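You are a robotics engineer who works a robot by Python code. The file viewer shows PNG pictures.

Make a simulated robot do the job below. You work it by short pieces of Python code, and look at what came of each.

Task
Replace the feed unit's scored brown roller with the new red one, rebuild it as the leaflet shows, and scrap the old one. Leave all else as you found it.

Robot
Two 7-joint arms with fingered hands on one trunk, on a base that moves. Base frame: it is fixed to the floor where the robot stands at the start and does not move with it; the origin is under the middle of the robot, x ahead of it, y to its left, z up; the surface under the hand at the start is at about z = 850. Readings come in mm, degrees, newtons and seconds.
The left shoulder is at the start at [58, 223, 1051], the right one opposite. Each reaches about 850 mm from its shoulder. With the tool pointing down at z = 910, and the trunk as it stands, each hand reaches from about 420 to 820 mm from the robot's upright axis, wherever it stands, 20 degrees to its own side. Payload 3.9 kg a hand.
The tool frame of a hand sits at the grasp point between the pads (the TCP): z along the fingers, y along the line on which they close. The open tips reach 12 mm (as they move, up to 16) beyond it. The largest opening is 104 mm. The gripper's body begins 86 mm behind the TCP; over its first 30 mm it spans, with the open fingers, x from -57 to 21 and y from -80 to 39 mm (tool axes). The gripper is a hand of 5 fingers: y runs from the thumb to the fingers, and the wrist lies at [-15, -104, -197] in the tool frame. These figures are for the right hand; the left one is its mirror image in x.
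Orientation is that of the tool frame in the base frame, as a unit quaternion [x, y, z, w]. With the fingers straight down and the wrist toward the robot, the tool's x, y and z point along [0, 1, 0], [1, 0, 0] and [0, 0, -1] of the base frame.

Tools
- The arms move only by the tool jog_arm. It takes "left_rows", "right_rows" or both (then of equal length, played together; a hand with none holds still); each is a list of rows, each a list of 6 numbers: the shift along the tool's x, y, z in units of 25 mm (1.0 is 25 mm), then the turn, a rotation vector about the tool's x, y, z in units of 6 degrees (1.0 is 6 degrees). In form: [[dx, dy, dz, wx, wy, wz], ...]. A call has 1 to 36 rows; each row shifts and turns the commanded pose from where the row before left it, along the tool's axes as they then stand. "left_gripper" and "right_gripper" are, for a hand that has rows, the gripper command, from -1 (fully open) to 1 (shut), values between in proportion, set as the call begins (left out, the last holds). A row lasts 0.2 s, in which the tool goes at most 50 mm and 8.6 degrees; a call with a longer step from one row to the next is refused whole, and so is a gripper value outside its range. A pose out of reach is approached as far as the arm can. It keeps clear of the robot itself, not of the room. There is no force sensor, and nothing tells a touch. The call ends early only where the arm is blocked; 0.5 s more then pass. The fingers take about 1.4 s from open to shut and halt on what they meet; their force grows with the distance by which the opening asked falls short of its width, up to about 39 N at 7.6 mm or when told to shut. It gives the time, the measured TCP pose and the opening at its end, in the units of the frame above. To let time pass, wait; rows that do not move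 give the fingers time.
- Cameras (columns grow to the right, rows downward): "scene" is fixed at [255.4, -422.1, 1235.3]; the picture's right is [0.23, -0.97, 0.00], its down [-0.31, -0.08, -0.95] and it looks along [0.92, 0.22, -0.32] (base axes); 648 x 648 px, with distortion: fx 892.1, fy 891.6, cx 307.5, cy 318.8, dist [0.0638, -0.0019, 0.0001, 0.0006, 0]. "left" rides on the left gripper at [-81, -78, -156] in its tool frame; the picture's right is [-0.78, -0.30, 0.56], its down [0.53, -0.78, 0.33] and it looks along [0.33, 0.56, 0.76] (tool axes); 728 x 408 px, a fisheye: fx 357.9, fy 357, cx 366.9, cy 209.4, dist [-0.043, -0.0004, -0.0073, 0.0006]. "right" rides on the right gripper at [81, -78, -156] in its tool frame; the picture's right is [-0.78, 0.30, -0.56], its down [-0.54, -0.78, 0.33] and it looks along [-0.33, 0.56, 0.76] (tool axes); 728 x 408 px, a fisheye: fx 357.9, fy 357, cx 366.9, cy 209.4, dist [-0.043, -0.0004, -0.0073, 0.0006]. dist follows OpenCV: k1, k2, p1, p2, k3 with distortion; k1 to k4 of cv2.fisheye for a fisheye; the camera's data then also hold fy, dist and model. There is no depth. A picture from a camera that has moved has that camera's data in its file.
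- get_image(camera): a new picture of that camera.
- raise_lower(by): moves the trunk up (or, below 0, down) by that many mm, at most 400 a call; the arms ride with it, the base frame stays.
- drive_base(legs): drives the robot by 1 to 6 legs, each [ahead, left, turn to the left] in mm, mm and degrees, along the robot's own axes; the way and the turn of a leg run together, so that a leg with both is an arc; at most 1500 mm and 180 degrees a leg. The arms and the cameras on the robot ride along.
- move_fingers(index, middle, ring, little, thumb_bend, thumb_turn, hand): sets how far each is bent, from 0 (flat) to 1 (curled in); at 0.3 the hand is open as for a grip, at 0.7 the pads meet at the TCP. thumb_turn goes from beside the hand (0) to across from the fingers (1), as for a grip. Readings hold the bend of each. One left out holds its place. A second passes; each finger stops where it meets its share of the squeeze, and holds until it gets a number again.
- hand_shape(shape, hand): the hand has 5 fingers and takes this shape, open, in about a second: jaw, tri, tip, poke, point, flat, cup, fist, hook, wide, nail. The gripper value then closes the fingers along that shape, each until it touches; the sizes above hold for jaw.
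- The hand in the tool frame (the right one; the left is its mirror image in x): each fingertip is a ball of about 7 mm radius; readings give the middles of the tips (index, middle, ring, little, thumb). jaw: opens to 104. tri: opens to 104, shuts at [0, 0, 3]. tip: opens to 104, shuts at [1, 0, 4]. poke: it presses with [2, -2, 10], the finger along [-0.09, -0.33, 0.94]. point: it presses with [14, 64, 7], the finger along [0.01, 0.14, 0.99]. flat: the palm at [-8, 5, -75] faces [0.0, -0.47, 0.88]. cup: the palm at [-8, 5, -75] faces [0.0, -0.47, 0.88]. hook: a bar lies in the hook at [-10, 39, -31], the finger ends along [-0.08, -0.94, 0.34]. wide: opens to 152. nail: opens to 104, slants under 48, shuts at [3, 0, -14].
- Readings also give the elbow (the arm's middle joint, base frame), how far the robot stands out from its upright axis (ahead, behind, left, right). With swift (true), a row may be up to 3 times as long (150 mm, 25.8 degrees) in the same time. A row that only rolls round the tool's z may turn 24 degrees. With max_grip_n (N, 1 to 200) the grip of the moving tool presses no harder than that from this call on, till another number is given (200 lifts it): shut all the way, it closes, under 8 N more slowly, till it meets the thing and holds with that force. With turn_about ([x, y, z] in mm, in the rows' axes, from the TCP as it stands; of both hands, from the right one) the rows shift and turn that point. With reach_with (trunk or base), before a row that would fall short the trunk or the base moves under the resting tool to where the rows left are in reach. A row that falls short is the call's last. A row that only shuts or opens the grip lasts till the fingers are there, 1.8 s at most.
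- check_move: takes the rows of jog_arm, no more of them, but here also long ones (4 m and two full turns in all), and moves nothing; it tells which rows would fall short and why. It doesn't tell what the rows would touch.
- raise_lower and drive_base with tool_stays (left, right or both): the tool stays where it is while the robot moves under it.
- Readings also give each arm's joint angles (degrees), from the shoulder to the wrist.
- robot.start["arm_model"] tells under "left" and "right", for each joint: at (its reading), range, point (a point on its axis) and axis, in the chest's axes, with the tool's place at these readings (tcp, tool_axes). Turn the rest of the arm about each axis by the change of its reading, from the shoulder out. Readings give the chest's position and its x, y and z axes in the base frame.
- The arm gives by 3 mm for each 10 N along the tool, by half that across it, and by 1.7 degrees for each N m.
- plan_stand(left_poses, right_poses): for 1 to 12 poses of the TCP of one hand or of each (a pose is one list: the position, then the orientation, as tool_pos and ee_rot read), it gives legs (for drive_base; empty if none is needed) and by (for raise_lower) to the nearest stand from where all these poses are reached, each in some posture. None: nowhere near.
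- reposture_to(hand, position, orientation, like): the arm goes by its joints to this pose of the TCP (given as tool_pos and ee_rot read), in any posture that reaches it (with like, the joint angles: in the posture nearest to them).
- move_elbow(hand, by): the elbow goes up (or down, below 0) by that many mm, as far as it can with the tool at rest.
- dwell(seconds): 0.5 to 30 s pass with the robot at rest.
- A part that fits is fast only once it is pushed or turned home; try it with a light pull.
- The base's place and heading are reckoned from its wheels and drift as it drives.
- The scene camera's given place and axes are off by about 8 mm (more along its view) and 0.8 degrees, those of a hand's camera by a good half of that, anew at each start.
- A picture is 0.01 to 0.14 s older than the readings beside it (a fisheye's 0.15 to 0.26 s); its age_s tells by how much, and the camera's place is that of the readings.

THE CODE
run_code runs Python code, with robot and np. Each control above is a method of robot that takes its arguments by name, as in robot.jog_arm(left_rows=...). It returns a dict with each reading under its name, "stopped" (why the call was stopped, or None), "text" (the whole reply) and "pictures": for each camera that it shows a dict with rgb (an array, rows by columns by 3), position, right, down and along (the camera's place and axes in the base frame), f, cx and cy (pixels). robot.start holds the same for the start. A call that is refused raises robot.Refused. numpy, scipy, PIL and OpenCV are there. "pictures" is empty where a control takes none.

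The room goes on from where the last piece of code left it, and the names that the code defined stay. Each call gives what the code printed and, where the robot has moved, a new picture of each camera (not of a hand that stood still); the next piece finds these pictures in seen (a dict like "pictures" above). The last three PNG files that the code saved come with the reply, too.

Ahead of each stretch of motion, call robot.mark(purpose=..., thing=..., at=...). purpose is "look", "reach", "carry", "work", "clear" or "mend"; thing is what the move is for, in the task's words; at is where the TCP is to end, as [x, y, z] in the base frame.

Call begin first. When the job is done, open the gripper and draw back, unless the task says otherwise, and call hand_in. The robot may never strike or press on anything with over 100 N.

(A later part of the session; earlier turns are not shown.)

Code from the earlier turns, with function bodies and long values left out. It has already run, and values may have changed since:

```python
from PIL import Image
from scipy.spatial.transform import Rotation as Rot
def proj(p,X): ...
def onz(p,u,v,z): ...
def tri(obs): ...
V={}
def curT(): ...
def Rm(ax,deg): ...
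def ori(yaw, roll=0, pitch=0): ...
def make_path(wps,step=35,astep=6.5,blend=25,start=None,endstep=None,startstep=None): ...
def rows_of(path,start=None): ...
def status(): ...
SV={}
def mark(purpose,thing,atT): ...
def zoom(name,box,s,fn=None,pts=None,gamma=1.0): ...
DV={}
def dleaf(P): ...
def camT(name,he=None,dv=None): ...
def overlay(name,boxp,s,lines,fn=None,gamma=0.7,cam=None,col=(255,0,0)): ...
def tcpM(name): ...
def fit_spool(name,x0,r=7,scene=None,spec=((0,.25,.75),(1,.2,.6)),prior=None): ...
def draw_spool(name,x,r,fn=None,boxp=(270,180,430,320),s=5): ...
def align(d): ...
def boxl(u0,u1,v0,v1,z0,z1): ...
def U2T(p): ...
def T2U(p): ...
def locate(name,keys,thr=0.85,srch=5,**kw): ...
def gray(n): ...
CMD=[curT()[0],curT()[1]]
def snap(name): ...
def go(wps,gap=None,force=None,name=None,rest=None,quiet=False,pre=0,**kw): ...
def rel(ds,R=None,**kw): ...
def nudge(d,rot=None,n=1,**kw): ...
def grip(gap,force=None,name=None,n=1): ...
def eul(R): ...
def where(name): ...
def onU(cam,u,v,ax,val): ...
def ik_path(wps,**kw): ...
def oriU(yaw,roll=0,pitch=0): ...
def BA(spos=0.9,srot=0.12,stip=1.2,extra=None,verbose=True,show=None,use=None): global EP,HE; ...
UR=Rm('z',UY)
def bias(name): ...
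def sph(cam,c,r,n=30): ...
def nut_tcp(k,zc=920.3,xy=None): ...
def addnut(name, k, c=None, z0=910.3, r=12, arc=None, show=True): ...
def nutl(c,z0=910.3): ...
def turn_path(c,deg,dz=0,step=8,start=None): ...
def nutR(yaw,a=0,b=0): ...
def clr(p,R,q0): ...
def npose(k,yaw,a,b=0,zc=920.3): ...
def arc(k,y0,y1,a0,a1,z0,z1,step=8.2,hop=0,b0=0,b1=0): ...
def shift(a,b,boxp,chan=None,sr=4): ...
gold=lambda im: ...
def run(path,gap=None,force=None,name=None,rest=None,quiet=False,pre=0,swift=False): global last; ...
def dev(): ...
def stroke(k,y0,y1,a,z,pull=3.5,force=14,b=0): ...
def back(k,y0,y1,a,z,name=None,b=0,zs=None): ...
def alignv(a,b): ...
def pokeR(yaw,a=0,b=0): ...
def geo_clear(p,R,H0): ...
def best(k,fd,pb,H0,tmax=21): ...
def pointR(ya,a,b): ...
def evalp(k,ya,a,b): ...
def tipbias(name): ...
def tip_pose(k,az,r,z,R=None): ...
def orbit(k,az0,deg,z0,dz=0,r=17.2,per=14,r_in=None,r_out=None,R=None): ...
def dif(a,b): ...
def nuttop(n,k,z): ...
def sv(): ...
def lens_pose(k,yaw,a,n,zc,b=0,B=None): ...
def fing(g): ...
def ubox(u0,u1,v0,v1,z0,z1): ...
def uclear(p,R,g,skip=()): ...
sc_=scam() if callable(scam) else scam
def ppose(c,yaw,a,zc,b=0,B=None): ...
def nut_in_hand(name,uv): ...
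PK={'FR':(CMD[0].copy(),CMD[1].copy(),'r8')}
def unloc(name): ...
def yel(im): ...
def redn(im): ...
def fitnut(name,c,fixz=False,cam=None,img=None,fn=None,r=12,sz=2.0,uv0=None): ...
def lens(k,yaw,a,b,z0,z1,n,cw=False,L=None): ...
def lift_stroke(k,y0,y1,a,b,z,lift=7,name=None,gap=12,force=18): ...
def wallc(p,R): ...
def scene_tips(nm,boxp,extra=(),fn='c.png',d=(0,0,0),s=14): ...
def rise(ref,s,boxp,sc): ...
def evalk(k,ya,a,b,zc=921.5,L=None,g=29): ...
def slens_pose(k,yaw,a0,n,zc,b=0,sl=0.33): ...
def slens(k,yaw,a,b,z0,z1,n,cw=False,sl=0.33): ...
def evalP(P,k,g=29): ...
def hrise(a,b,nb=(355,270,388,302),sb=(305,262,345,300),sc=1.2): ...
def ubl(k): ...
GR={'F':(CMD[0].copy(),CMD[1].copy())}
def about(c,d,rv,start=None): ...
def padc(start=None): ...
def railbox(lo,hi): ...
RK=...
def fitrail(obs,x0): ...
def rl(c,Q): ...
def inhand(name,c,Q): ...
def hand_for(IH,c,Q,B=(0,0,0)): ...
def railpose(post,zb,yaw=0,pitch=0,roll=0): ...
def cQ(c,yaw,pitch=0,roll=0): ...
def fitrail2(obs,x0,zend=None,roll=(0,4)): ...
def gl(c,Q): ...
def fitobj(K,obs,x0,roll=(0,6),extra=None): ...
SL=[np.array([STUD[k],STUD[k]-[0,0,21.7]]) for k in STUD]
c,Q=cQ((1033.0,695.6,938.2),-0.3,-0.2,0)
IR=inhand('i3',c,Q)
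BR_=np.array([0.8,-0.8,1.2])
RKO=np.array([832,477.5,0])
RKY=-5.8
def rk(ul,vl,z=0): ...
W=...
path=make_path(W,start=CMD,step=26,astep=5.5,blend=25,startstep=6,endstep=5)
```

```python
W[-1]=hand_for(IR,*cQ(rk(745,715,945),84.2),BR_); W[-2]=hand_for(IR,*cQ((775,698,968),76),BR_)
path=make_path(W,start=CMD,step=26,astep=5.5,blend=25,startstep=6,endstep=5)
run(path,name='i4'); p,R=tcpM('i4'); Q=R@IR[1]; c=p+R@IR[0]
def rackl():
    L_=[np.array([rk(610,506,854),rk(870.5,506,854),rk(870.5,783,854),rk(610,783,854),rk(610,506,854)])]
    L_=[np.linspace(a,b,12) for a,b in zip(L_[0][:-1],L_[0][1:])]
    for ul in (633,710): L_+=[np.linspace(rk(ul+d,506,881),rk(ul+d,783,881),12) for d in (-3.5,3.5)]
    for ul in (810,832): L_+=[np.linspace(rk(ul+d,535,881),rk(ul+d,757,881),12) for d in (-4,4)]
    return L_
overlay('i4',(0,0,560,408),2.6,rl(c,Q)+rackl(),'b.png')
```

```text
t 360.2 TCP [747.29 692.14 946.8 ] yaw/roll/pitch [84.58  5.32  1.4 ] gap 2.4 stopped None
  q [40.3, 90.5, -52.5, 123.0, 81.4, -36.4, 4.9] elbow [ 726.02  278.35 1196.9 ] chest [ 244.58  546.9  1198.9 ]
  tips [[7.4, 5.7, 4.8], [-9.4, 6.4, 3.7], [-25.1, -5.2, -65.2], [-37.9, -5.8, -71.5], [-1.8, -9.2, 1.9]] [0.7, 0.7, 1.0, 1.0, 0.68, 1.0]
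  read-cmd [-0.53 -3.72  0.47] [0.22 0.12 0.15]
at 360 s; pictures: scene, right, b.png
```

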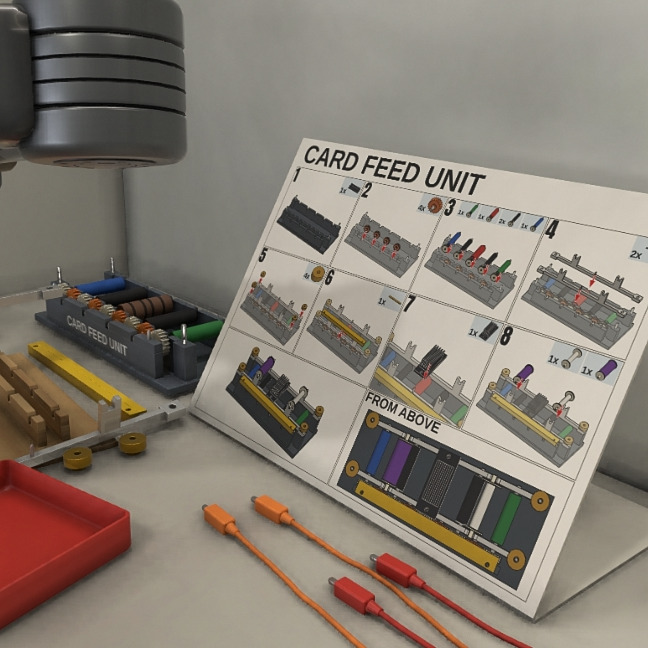

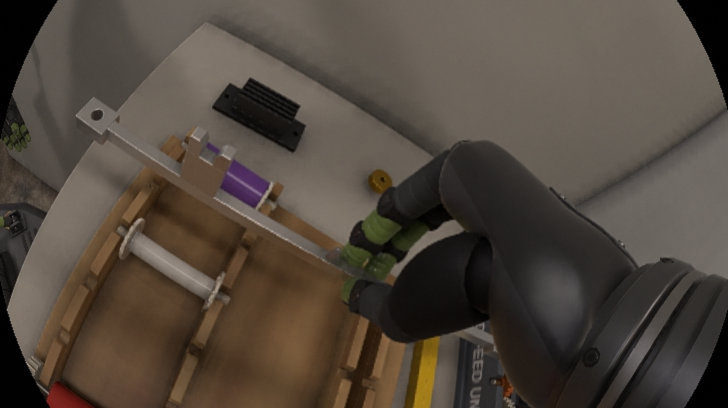

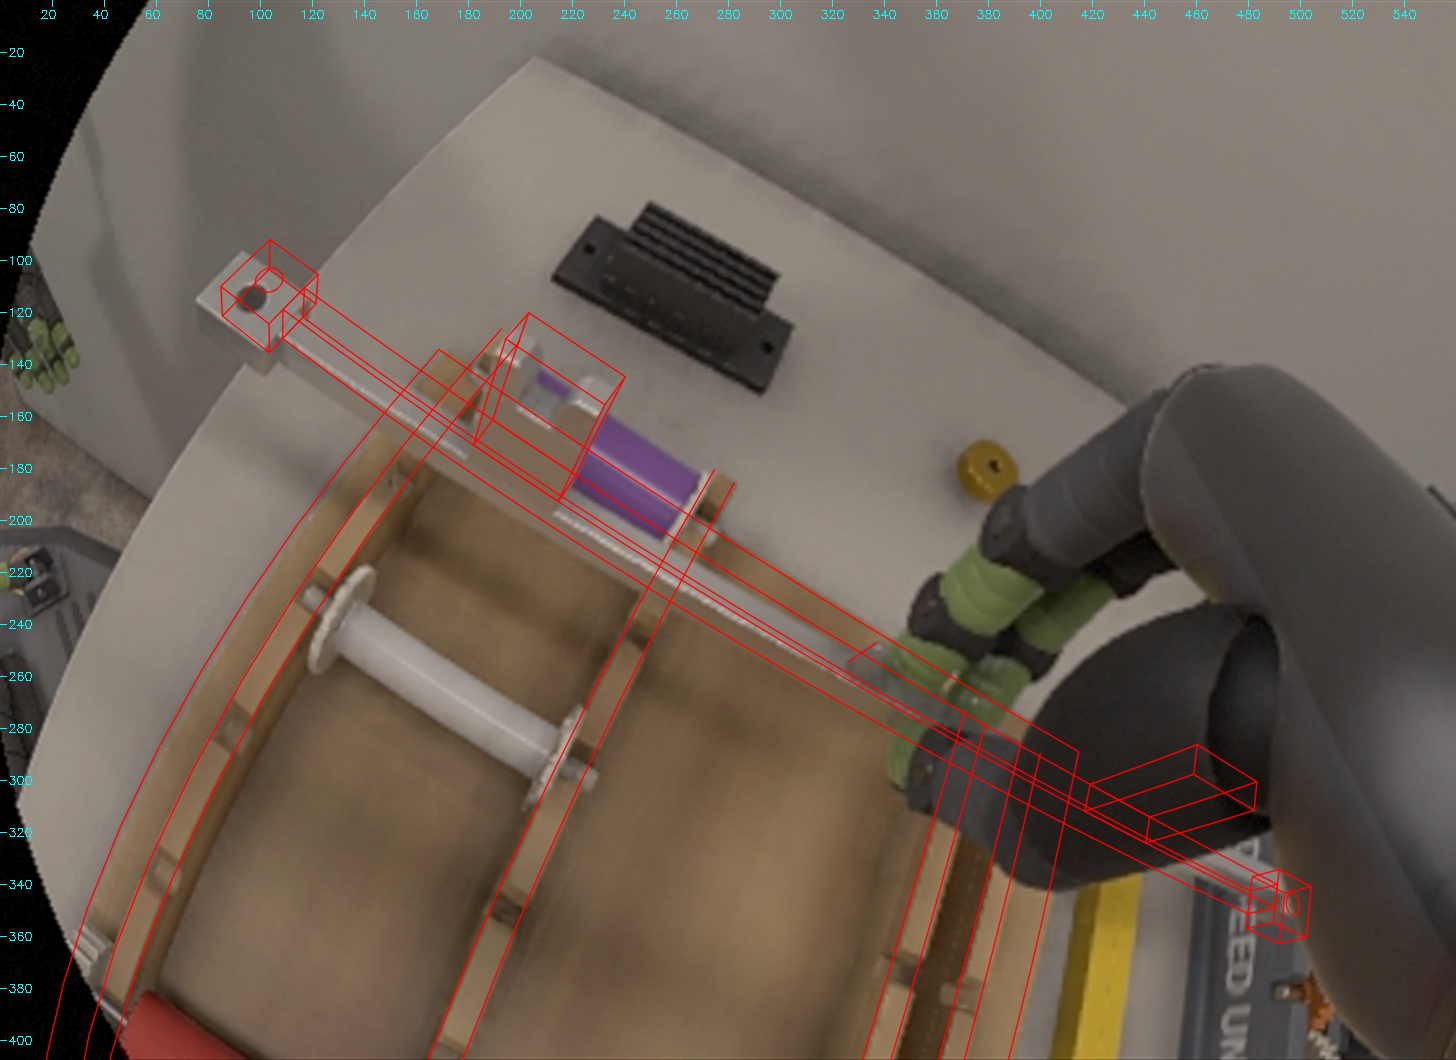

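```python
zoom(SV['i4'],(0,255,90,320),14,'c.png'); zoom('i4',(70,85,260,215),7,'b.png',gamma=0.8); zoom('i3',(70,85,260,215),7,'a.png',gamma=0.8)
```

```text
at 360 s; pictures: c.png, b.png, a.png
```

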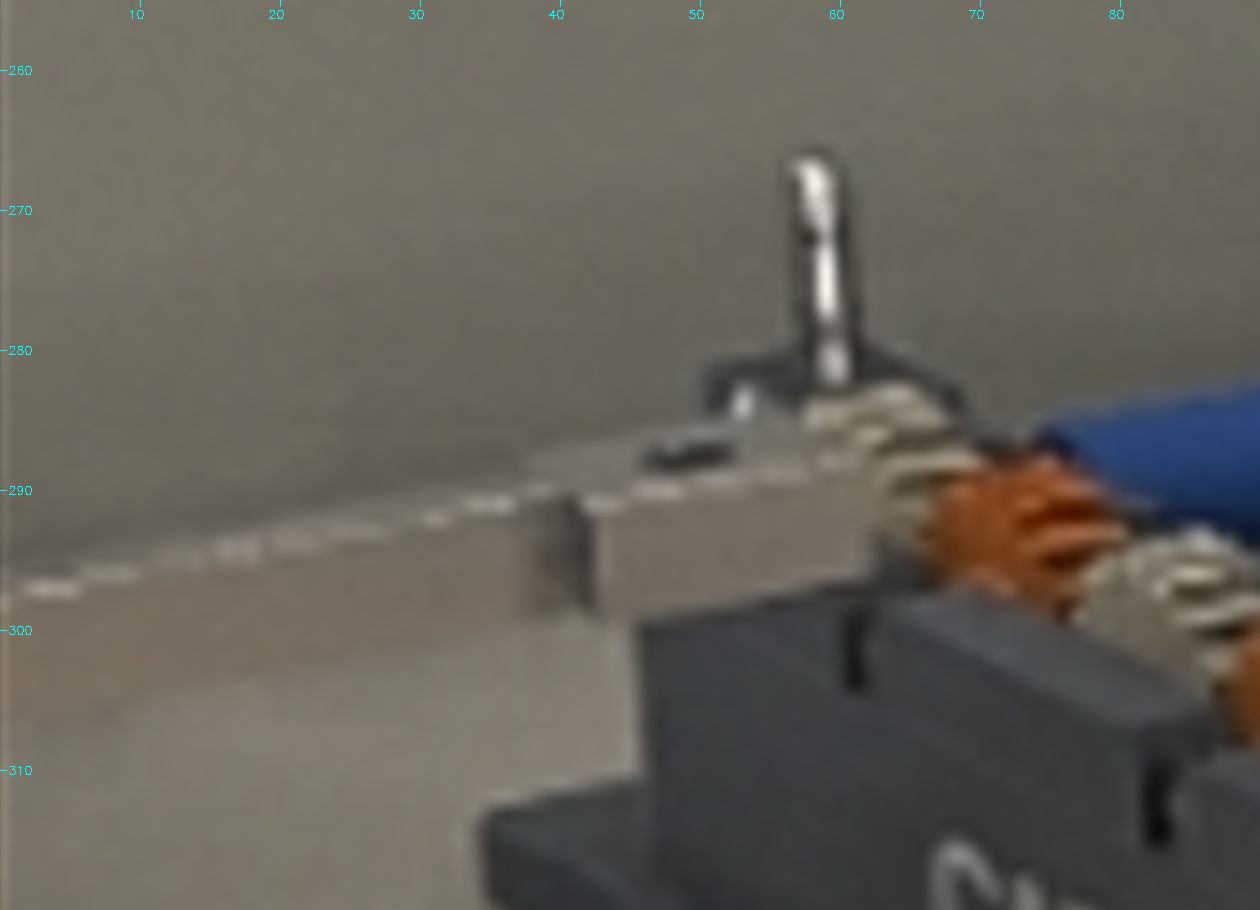

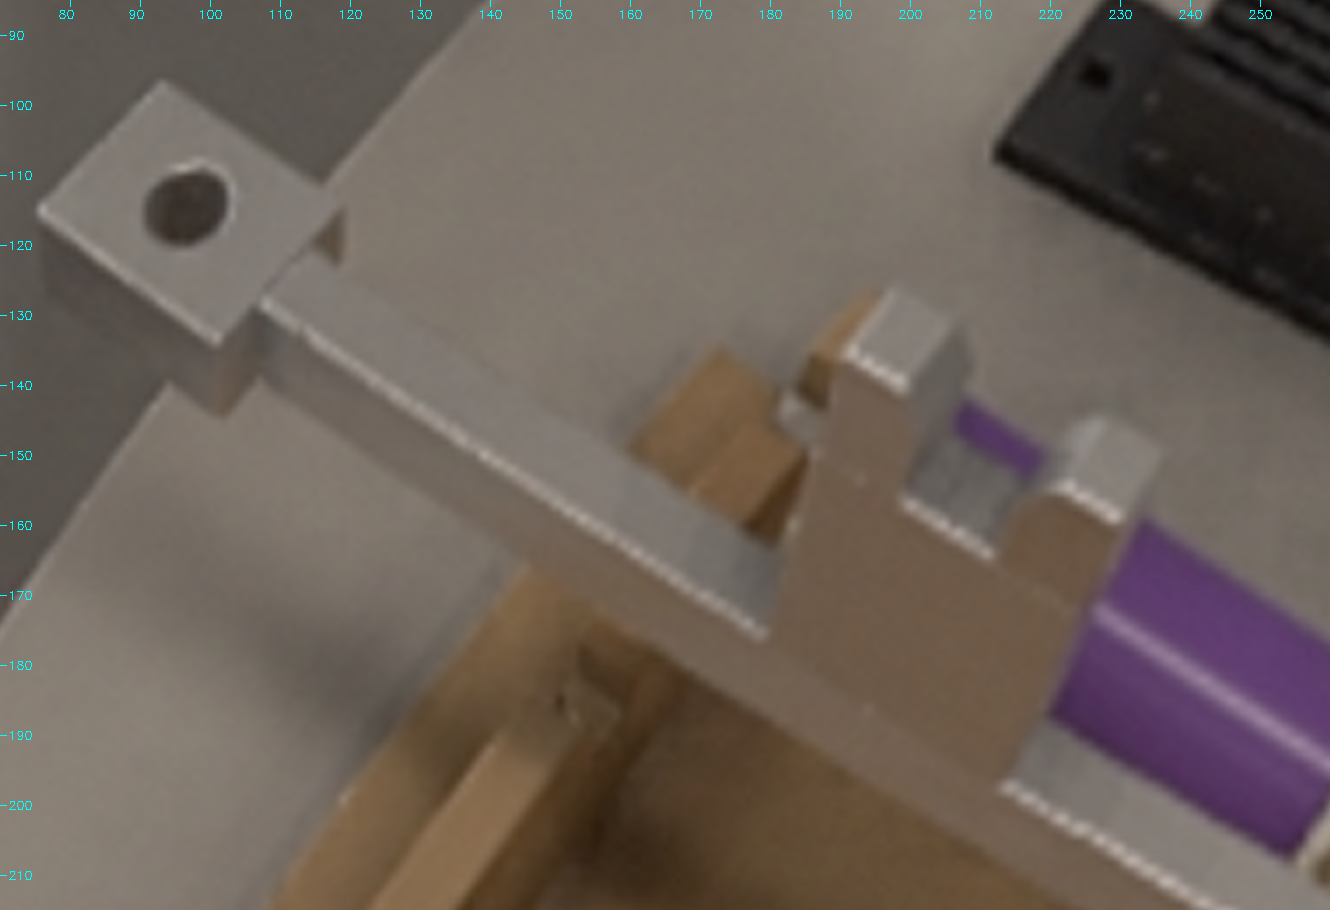

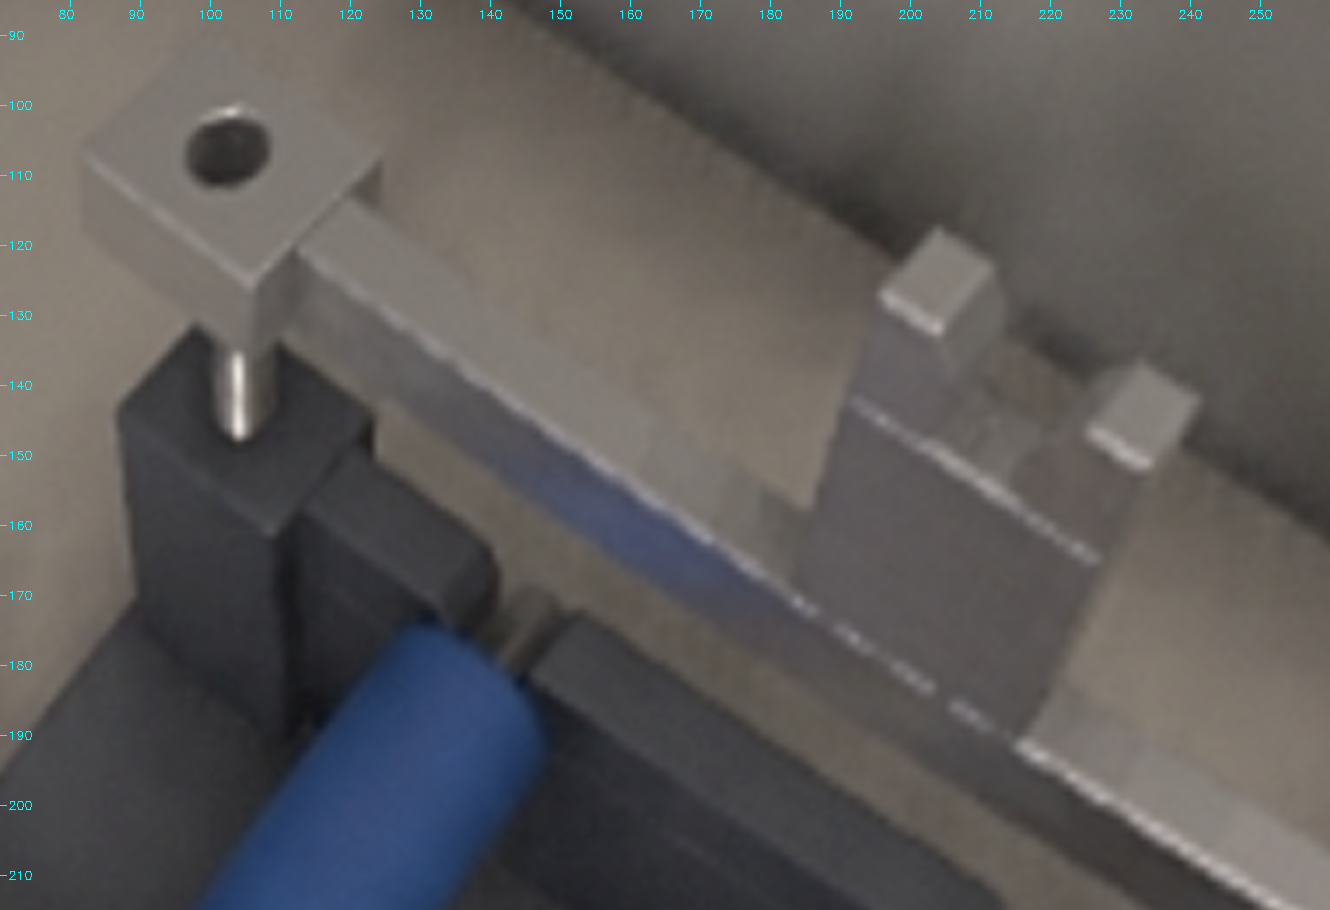

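```python
import inspect
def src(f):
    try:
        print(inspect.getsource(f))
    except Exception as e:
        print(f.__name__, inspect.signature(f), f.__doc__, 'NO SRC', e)
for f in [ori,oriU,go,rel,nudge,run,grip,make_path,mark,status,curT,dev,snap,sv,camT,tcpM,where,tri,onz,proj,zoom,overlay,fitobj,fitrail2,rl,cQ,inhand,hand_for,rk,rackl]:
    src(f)
```

```text
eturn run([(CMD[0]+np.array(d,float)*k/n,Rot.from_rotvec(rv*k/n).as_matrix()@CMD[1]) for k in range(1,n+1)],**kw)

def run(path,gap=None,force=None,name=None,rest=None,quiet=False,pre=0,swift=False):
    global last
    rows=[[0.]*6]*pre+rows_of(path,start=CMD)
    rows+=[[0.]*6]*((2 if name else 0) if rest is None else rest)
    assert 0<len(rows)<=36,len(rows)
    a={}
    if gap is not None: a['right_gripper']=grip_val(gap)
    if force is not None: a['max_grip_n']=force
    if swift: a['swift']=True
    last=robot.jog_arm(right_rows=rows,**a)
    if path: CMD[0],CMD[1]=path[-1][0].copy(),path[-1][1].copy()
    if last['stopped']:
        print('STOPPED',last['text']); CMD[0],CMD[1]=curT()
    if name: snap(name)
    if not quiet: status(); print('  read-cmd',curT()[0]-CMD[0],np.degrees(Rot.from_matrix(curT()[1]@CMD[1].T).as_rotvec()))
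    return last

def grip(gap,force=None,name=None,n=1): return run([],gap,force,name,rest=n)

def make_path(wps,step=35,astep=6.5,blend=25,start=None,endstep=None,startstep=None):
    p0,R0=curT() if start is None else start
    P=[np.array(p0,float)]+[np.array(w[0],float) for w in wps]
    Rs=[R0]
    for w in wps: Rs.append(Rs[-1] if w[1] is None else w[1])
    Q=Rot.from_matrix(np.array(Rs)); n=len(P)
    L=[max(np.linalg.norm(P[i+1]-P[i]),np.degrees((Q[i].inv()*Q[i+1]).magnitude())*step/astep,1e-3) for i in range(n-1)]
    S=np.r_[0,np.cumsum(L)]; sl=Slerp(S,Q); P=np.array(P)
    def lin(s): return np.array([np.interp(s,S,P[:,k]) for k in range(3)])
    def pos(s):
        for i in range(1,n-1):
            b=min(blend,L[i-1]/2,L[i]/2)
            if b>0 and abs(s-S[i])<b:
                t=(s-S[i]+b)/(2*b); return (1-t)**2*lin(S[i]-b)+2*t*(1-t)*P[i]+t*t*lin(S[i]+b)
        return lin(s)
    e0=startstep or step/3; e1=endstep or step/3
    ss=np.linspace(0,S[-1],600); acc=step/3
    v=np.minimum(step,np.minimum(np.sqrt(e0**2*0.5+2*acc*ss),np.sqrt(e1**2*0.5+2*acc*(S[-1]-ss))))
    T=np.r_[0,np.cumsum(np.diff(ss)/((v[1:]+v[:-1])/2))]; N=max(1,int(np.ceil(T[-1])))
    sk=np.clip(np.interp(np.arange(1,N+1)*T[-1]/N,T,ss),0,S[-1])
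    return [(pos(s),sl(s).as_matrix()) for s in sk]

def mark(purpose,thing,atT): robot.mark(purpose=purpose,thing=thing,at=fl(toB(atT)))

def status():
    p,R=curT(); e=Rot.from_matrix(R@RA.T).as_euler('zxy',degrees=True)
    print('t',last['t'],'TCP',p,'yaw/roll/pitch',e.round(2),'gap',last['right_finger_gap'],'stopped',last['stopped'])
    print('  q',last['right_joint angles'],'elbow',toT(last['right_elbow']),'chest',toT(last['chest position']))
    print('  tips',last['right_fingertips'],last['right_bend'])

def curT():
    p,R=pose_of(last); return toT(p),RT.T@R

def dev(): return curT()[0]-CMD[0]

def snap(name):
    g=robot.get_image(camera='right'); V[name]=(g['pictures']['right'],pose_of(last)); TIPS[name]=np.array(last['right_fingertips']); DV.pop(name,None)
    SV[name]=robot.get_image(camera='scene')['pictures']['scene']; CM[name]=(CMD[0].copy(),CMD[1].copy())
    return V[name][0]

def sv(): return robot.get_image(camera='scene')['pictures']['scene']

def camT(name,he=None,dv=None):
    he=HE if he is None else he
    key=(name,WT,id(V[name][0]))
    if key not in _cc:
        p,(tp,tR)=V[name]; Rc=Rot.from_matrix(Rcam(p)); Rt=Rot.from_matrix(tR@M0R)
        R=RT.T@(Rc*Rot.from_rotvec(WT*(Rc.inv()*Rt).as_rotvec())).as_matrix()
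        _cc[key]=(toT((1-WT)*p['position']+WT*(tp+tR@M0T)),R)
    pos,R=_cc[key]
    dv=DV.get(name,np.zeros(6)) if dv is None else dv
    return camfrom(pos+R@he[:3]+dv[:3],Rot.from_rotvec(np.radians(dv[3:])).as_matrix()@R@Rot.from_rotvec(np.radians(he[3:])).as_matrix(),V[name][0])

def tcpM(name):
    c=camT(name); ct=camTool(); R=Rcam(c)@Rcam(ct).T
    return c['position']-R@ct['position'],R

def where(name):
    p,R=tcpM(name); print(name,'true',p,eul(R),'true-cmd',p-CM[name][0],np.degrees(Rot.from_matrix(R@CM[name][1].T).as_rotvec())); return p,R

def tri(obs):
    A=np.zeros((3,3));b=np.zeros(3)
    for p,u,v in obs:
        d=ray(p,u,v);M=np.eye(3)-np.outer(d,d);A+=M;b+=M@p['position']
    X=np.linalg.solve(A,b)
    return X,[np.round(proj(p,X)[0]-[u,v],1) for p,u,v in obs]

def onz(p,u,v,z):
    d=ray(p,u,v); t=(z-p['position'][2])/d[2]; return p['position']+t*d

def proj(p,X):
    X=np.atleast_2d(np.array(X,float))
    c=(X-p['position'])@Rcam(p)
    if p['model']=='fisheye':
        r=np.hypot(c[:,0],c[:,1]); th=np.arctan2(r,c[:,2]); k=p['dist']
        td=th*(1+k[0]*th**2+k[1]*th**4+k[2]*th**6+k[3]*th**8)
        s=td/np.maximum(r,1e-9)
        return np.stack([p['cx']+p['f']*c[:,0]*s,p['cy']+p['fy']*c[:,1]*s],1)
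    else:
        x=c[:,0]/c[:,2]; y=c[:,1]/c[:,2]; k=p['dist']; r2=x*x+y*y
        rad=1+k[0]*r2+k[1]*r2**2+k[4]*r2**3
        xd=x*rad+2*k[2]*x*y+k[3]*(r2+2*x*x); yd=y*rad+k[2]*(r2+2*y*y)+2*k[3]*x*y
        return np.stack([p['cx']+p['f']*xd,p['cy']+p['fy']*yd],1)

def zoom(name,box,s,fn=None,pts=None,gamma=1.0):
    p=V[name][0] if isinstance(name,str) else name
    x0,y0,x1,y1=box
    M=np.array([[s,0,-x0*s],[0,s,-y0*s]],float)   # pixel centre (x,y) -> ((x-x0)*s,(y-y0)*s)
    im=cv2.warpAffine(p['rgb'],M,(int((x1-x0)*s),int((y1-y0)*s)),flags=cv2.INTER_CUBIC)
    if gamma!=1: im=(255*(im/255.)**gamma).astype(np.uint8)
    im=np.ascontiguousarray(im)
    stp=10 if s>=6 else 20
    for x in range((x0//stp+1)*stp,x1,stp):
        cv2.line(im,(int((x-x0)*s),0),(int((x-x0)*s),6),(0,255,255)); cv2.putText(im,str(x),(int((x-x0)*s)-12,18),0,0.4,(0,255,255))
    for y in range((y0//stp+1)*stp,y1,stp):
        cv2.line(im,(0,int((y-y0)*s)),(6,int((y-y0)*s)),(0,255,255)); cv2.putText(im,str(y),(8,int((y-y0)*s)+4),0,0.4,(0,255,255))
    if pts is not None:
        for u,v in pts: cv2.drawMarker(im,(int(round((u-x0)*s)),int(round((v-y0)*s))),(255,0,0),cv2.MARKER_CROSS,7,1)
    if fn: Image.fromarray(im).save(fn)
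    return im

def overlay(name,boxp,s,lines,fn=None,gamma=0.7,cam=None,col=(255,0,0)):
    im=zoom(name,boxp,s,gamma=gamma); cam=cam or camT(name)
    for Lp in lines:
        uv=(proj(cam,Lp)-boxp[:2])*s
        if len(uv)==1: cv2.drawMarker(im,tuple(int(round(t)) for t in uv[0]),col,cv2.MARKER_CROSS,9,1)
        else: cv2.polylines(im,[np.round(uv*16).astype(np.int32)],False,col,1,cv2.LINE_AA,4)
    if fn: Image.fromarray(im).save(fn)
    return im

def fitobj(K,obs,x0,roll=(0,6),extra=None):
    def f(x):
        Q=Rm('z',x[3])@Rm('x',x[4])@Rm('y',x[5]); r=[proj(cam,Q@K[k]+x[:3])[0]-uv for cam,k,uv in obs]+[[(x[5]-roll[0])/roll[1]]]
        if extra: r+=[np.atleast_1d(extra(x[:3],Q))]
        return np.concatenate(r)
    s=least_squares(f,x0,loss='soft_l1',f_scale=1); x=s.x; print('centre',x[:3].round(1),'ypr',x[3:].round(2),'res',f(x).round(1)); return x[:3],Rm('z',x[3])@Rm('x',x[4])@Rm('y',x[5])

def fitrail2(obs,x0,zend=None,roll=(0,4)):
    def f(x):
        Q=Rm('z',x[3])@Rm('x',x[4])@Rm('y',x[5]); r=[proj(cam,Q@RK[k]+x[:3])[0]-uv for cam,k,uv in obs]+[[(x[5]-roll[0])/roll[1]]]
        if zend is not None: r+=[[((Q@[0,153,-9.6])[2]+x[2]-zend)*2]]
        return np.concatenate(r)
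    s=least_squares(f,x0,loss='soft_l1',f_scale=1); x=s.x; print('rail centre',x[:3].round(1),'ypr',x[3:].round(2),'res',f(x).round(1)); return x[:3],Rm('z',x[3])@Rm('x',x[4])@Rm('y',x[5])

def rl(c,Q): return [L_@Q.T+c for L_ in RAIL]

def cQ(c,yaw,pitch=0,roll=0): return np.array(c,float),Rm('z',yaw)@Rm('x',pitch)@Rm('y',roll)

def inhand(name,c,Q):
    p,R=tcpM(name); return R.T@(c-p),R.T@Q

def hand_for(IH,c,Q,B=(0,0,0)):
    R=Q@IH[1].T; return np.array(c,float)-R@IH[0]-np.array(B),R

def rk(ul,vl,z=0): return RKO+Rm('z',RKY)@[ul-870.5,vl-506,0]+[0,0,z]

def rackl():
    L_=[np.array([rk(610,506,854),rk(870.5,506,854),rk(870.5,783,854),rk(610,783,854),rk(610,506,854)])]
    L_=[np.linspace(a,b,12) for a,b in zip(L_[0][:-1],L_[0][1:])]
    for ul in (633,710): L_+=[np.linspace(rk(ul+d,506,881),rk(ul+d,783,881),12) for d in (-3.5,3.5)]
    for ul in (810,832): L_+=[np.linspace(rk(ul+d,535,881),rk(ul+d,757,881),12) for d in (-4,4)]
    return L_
at 360 s; pictures: none, as the robot has not moved
```

```python
print(RK); print(IR); print(GR.keys()); print(PK.keys()); print(CMD); status(); print(list(V.keys()))
zoom('i4',(0,0,728,408),2,'a.png',gamma=0.7)
Image.fromarray(SV['i4']['rgb']).resize((1296,1296),Image.BICUBIC).save('b.png')
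```

```text
{'hL': [0, 145, 0], 'hR': [0, -145, 0], 'pin': [0, 0, 11.2], 'pL1': [0, 82, 33.2], 'pL2': [0, 68, 33.2], 'pR1': [0, -68, 33.2], 'pR2': [0, -82, 33.2], 'pinb': [0, 0, 0], 'bR1': [8, -153, 0], 'bR2': [-8, -153, 0], 'bR3': [-8, -137, 0], 'pRb+': [3.5, -65, 0], 'pRb-': [-3.5, -65, 0], 'pLb-': [-3.5, 65, 0]}
(array([20.47,  0.79,  3.24]), array([[-0.  ,  1.  ,  0.03],
       [ 1.  ,  0.  ,  0.09],
       [ 0.09,  0.03, -1.  ]]))
dict_keys(['F', 'guard', 'B'])
dict_keys(['FR', 'FL', 'BL', 'BR', 'guard'])
[array([747.82, 695.86, 946.33]), array([[-0.99,  0.1 , -0.02],
       [ 0.1 ,  0.99,  0.09],
       [ 0.03,  0.09, -1.  ]])]
t 360.2 TCP [747.29 692.14 946.8 ] yaw/roll/pitch [84.58  5.32  1.4 ] gap 2.4 stopped None
  q [40.3, 90.5, -52.5, 123.0, 81.4, -36.4, 4.9] elbow [ 726.02  278.35 1196.9 ] chest [ 244.58  546.9  1198.9 ]
  tips [[7.4, 5.7, 4.8], [-9.4, 6.4, 3.7], [-25.1, -5.2, -65.2], [-37.9, -5.8, -71.5], [-1.8, -9.2, 1.9]] [0.7, 0.7, 1.0, 1.0, 0.68, 1.0]
['v1', 'v2', 'v2b', 'v3', 'v4', 'p0', 'p1', 'p1b', 'p2', 'p3', 'p4', 'p5', 'w0', 'w1', 'w2', 'w3', 'w4', 'w5', 'w6', 'h0', 'h0b', 'h1', 'h2', 'h3', 'h4', 'h5', 'g0', 'g1', 'g2', 'g3', 'n0', 'n1', 'n2', 'n3', 'n4', 'n5', 'n6', 'n7', 'n8', 'n9', 'n10', 'n11_0', 'n12', 'o0', 'o1', 'o2', 'r0', 'r1', 'r2', 'r3', 'r4', 'r5', 'r6', 'r7', 'r8', 'f0', 'f1', 'f2', 'f3', 'f4', 'f5', 'f6', 'f7', 'f8', 'f9', 'f10', 'b0', 'b3', 'b4', 'c0', 'c1', 'c2', 'c3', 'c4', 'd0', 'd1', 'd2', 'd3', 'd4', 'd5', 'd6', 'd7', 'd8', 'd9', 'e0', 'e1', 'e2', 'e3', 'e4', 'e5', 'e6', 'i0', 'i1', 'i2', 'i3', 'i4']
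at 360 s; pictures: a.png, b.png
```

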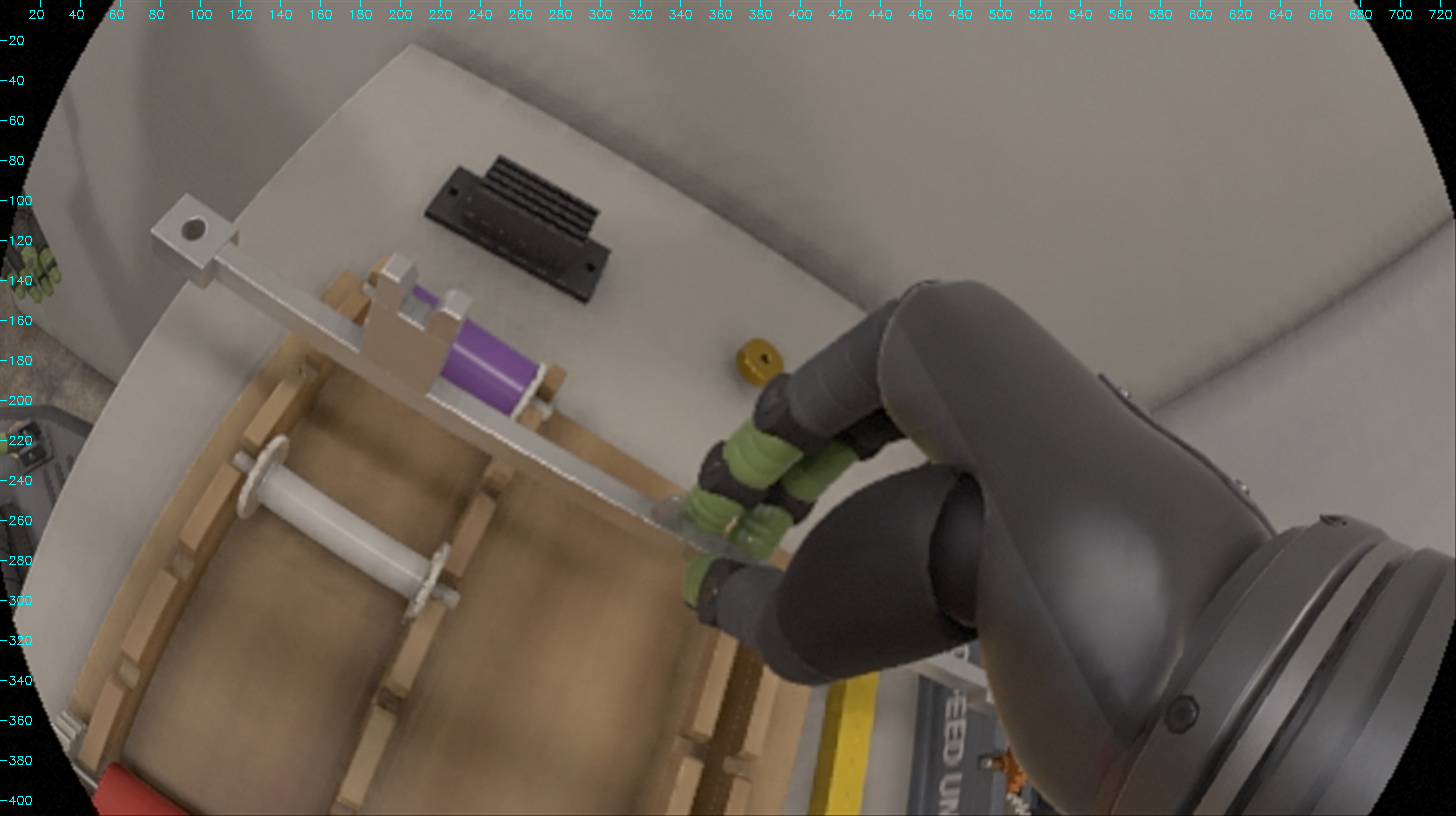

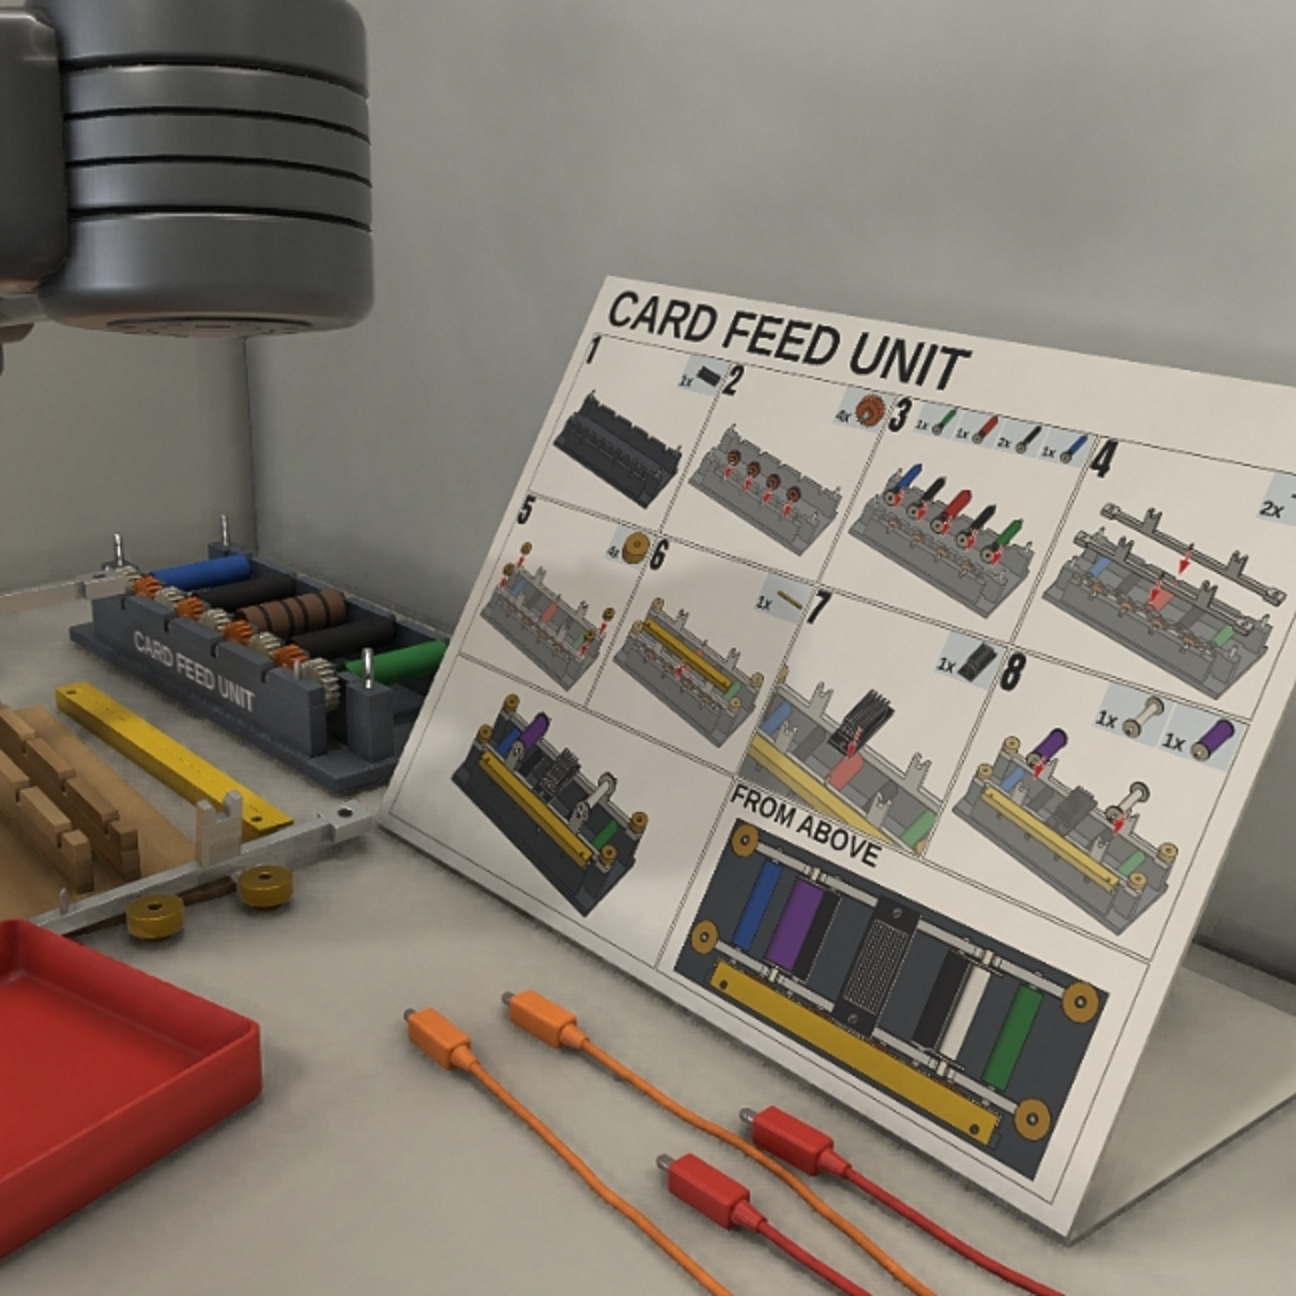

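```python
cam=camT('i4')
p,R=where('i4')
c0=p+R@IR[0]; Q0=R@IR[1]
print(c0,Rot.from_matrix(Q0).as_euler('ZXY',degrees=True))
obs=[(cam,'hL',(96.5,114.5)),(cam,'pL1',(198.5,133.5)),(cam,'pL2',(228.5,151.5)),(sc_,'hR',(49.3,287.3))]
e=Rot.from_matrix(Q0).as_euler('ZXY',degrees=True)
c4,Q4=fitobj(RK,obs,list(c0)+list(e),extra=lambda c,Q:(c-c0)/2)
overlay('i4',(40,60,540,400),3,rl(c4,Q4)+rackl(),'a.png')
overlay(SV['i4'],(0,240,240,480),5,rl(c4,Q4),'b.png',cam=sc_)
```

```text
i4 true [747.29 692.14 946.8 ] [84.58  5.32  1.4 ] true-cmd [-0.53 -3.72  0.47] [0.22 0.12 0.15]
[726.92 695.15 944.32] [84.35  0.14 -0.21]
centre [727.3 693.5 946.1] ypr [86.18 -0.28 -0.69] res [ 0.1 -0.   1.4  0.5 -1.  -0.4 -0.6  0.1 -0.1  0.2 -0.8  0.9]
at 360 s; pictures: a.png, b.png
```

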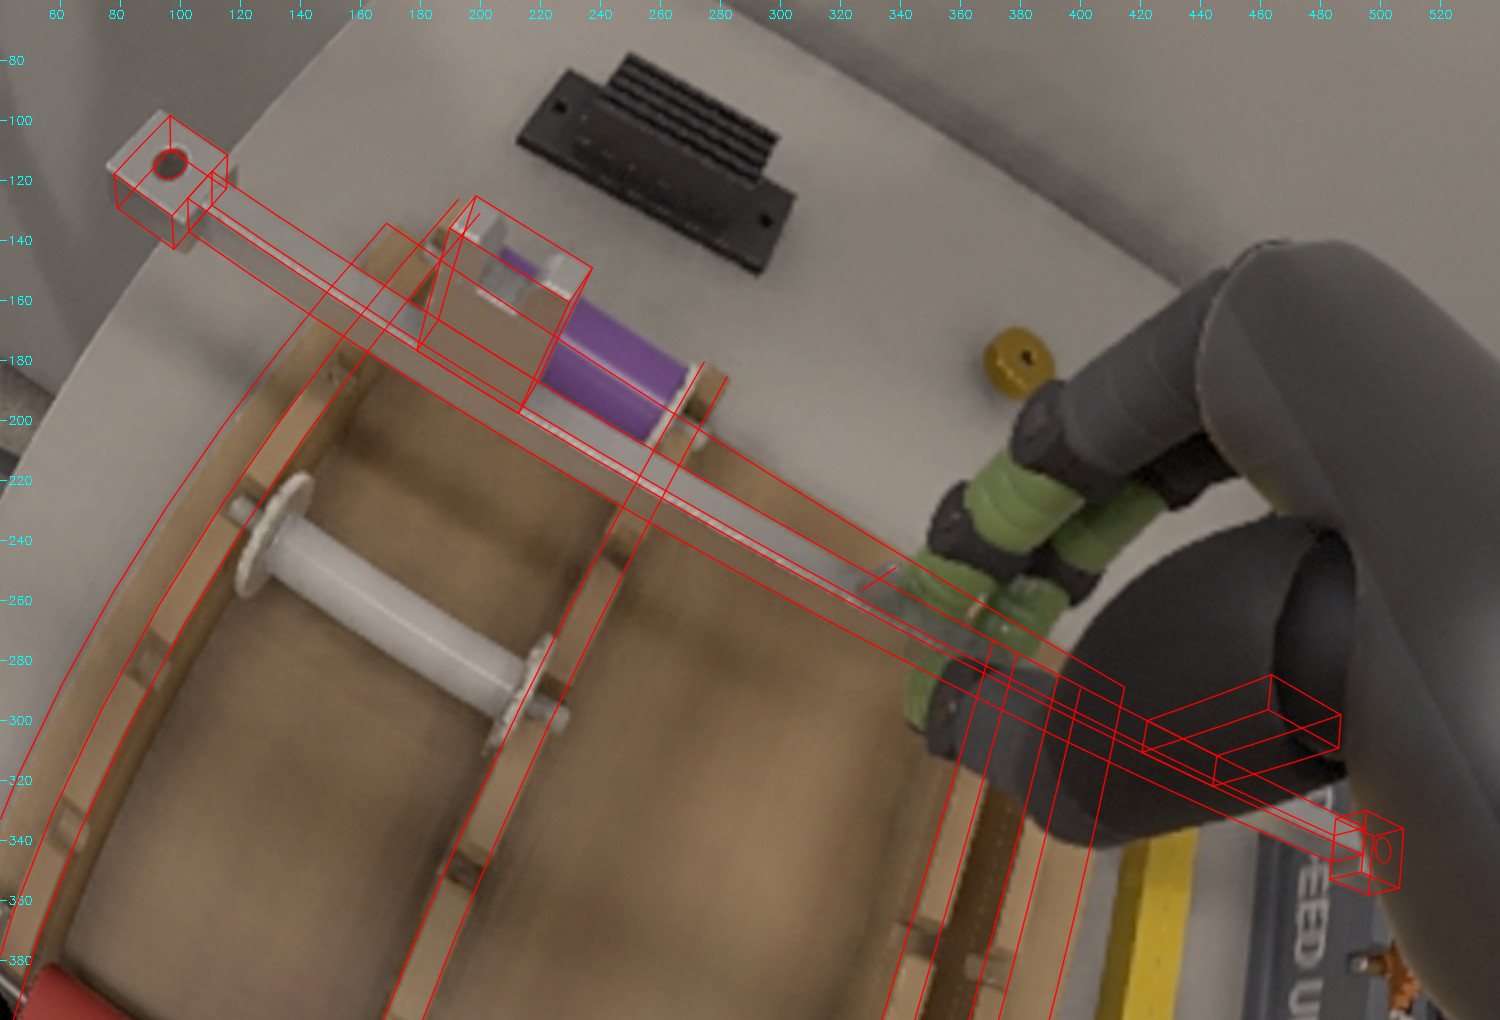

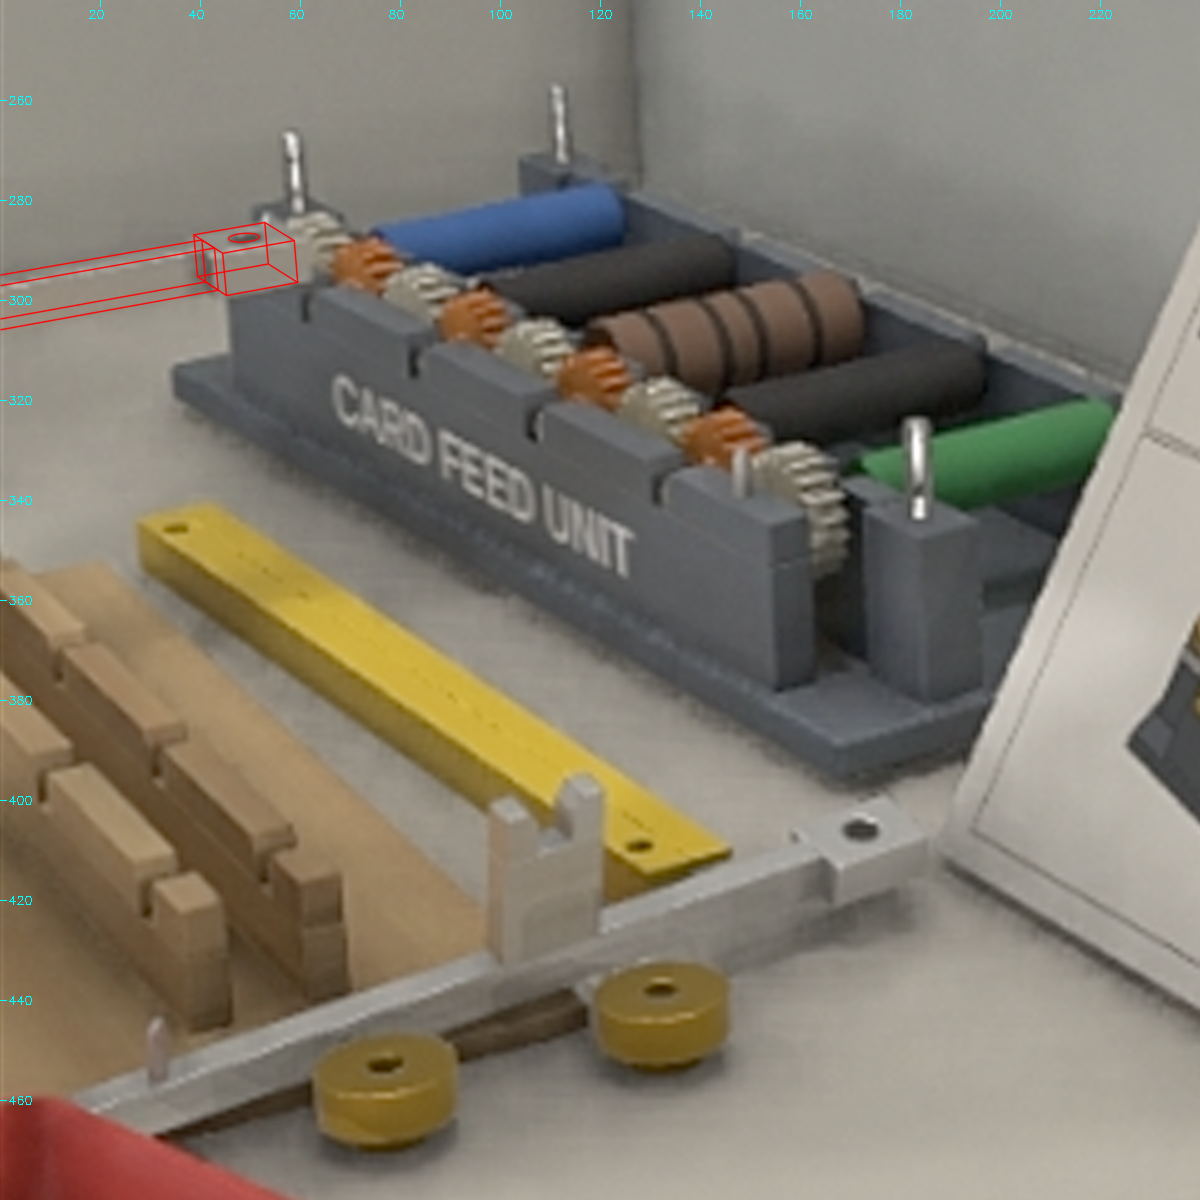

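```python
def rkl(P): 
    d=Rm('z',-RKY)@(np.array(P)-RKO); return np.array([d[0]+870.5,d[1]+506,P[2]])
print('local',rkl(c4), 'idler slots',rkl(onz(cam,345,373,881)),rkl(onz(cam,368,383,881)), 'slots',rkl(onz(cam,243,240,881)),rkl(onz(cam,153,182,881)))
IR2=inhand('i4',c4-[0,0,0.7],Q4)
ct,Qt=cQ(rk(745,713.5,890.4),84.2,0,-0.3)
B=p-CMD[0]
pt,Rt=hand_for(IR2,ct,Qt,B)
Rt=Rt@R.T@CMD[1]
print(pt,eul(Rt),pt-CMD[0])
ik_path([(pt+[0,0,25],Rt),(pt,Rt)],step=18,endstep=3)
```

```text
local [744.5  710.34 946.12] idler slots [808.32 674.05 881.  ] [828.42 673.29 881.  ] slots [707.43 726.44 881.  ] [633.27 725.76 881.  ]
[748.58 698.27 891.21] [82.43  4.78  1.41] [  0.76   2.41 -55.12]
6 rows; leaflet 217 wall 204 ikerr 0.0 end q [ 36.  85. -56. 119.  70. -33.  12.] elbow [ 733.  288. 1168.]
at 360 s; pictures: none, as the robot has not moved
```

```python
for px in [(29.5,416.5),(8.5,393),(52.5,409),(31,388),(12,369.5)]:
    print(rkl(onz(sc_,*px,881)))
for n in ['i1','i2','e6','b4','f10']:
    pass
ims=[]
for n in ['e6','b4']:
    ims.append(overlay(n,(0,0,728,408),1.6,rackl()+[np.array([rk(u_,v_,881)]) for u_ in (810,832) for v_ in (554,594,634,674,714,754)]))
Image.fromarray(np.vstack(ims)).save('a.png')
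```

```text
[803.67 545.17 881.  ]
[805.28 608.68 881.  ]
[826.57 549.27 881.  ]
[827.08 608.59 881.  ]
[827.56 666.47 881.  ]
at 360 s; pictures: a.png
```

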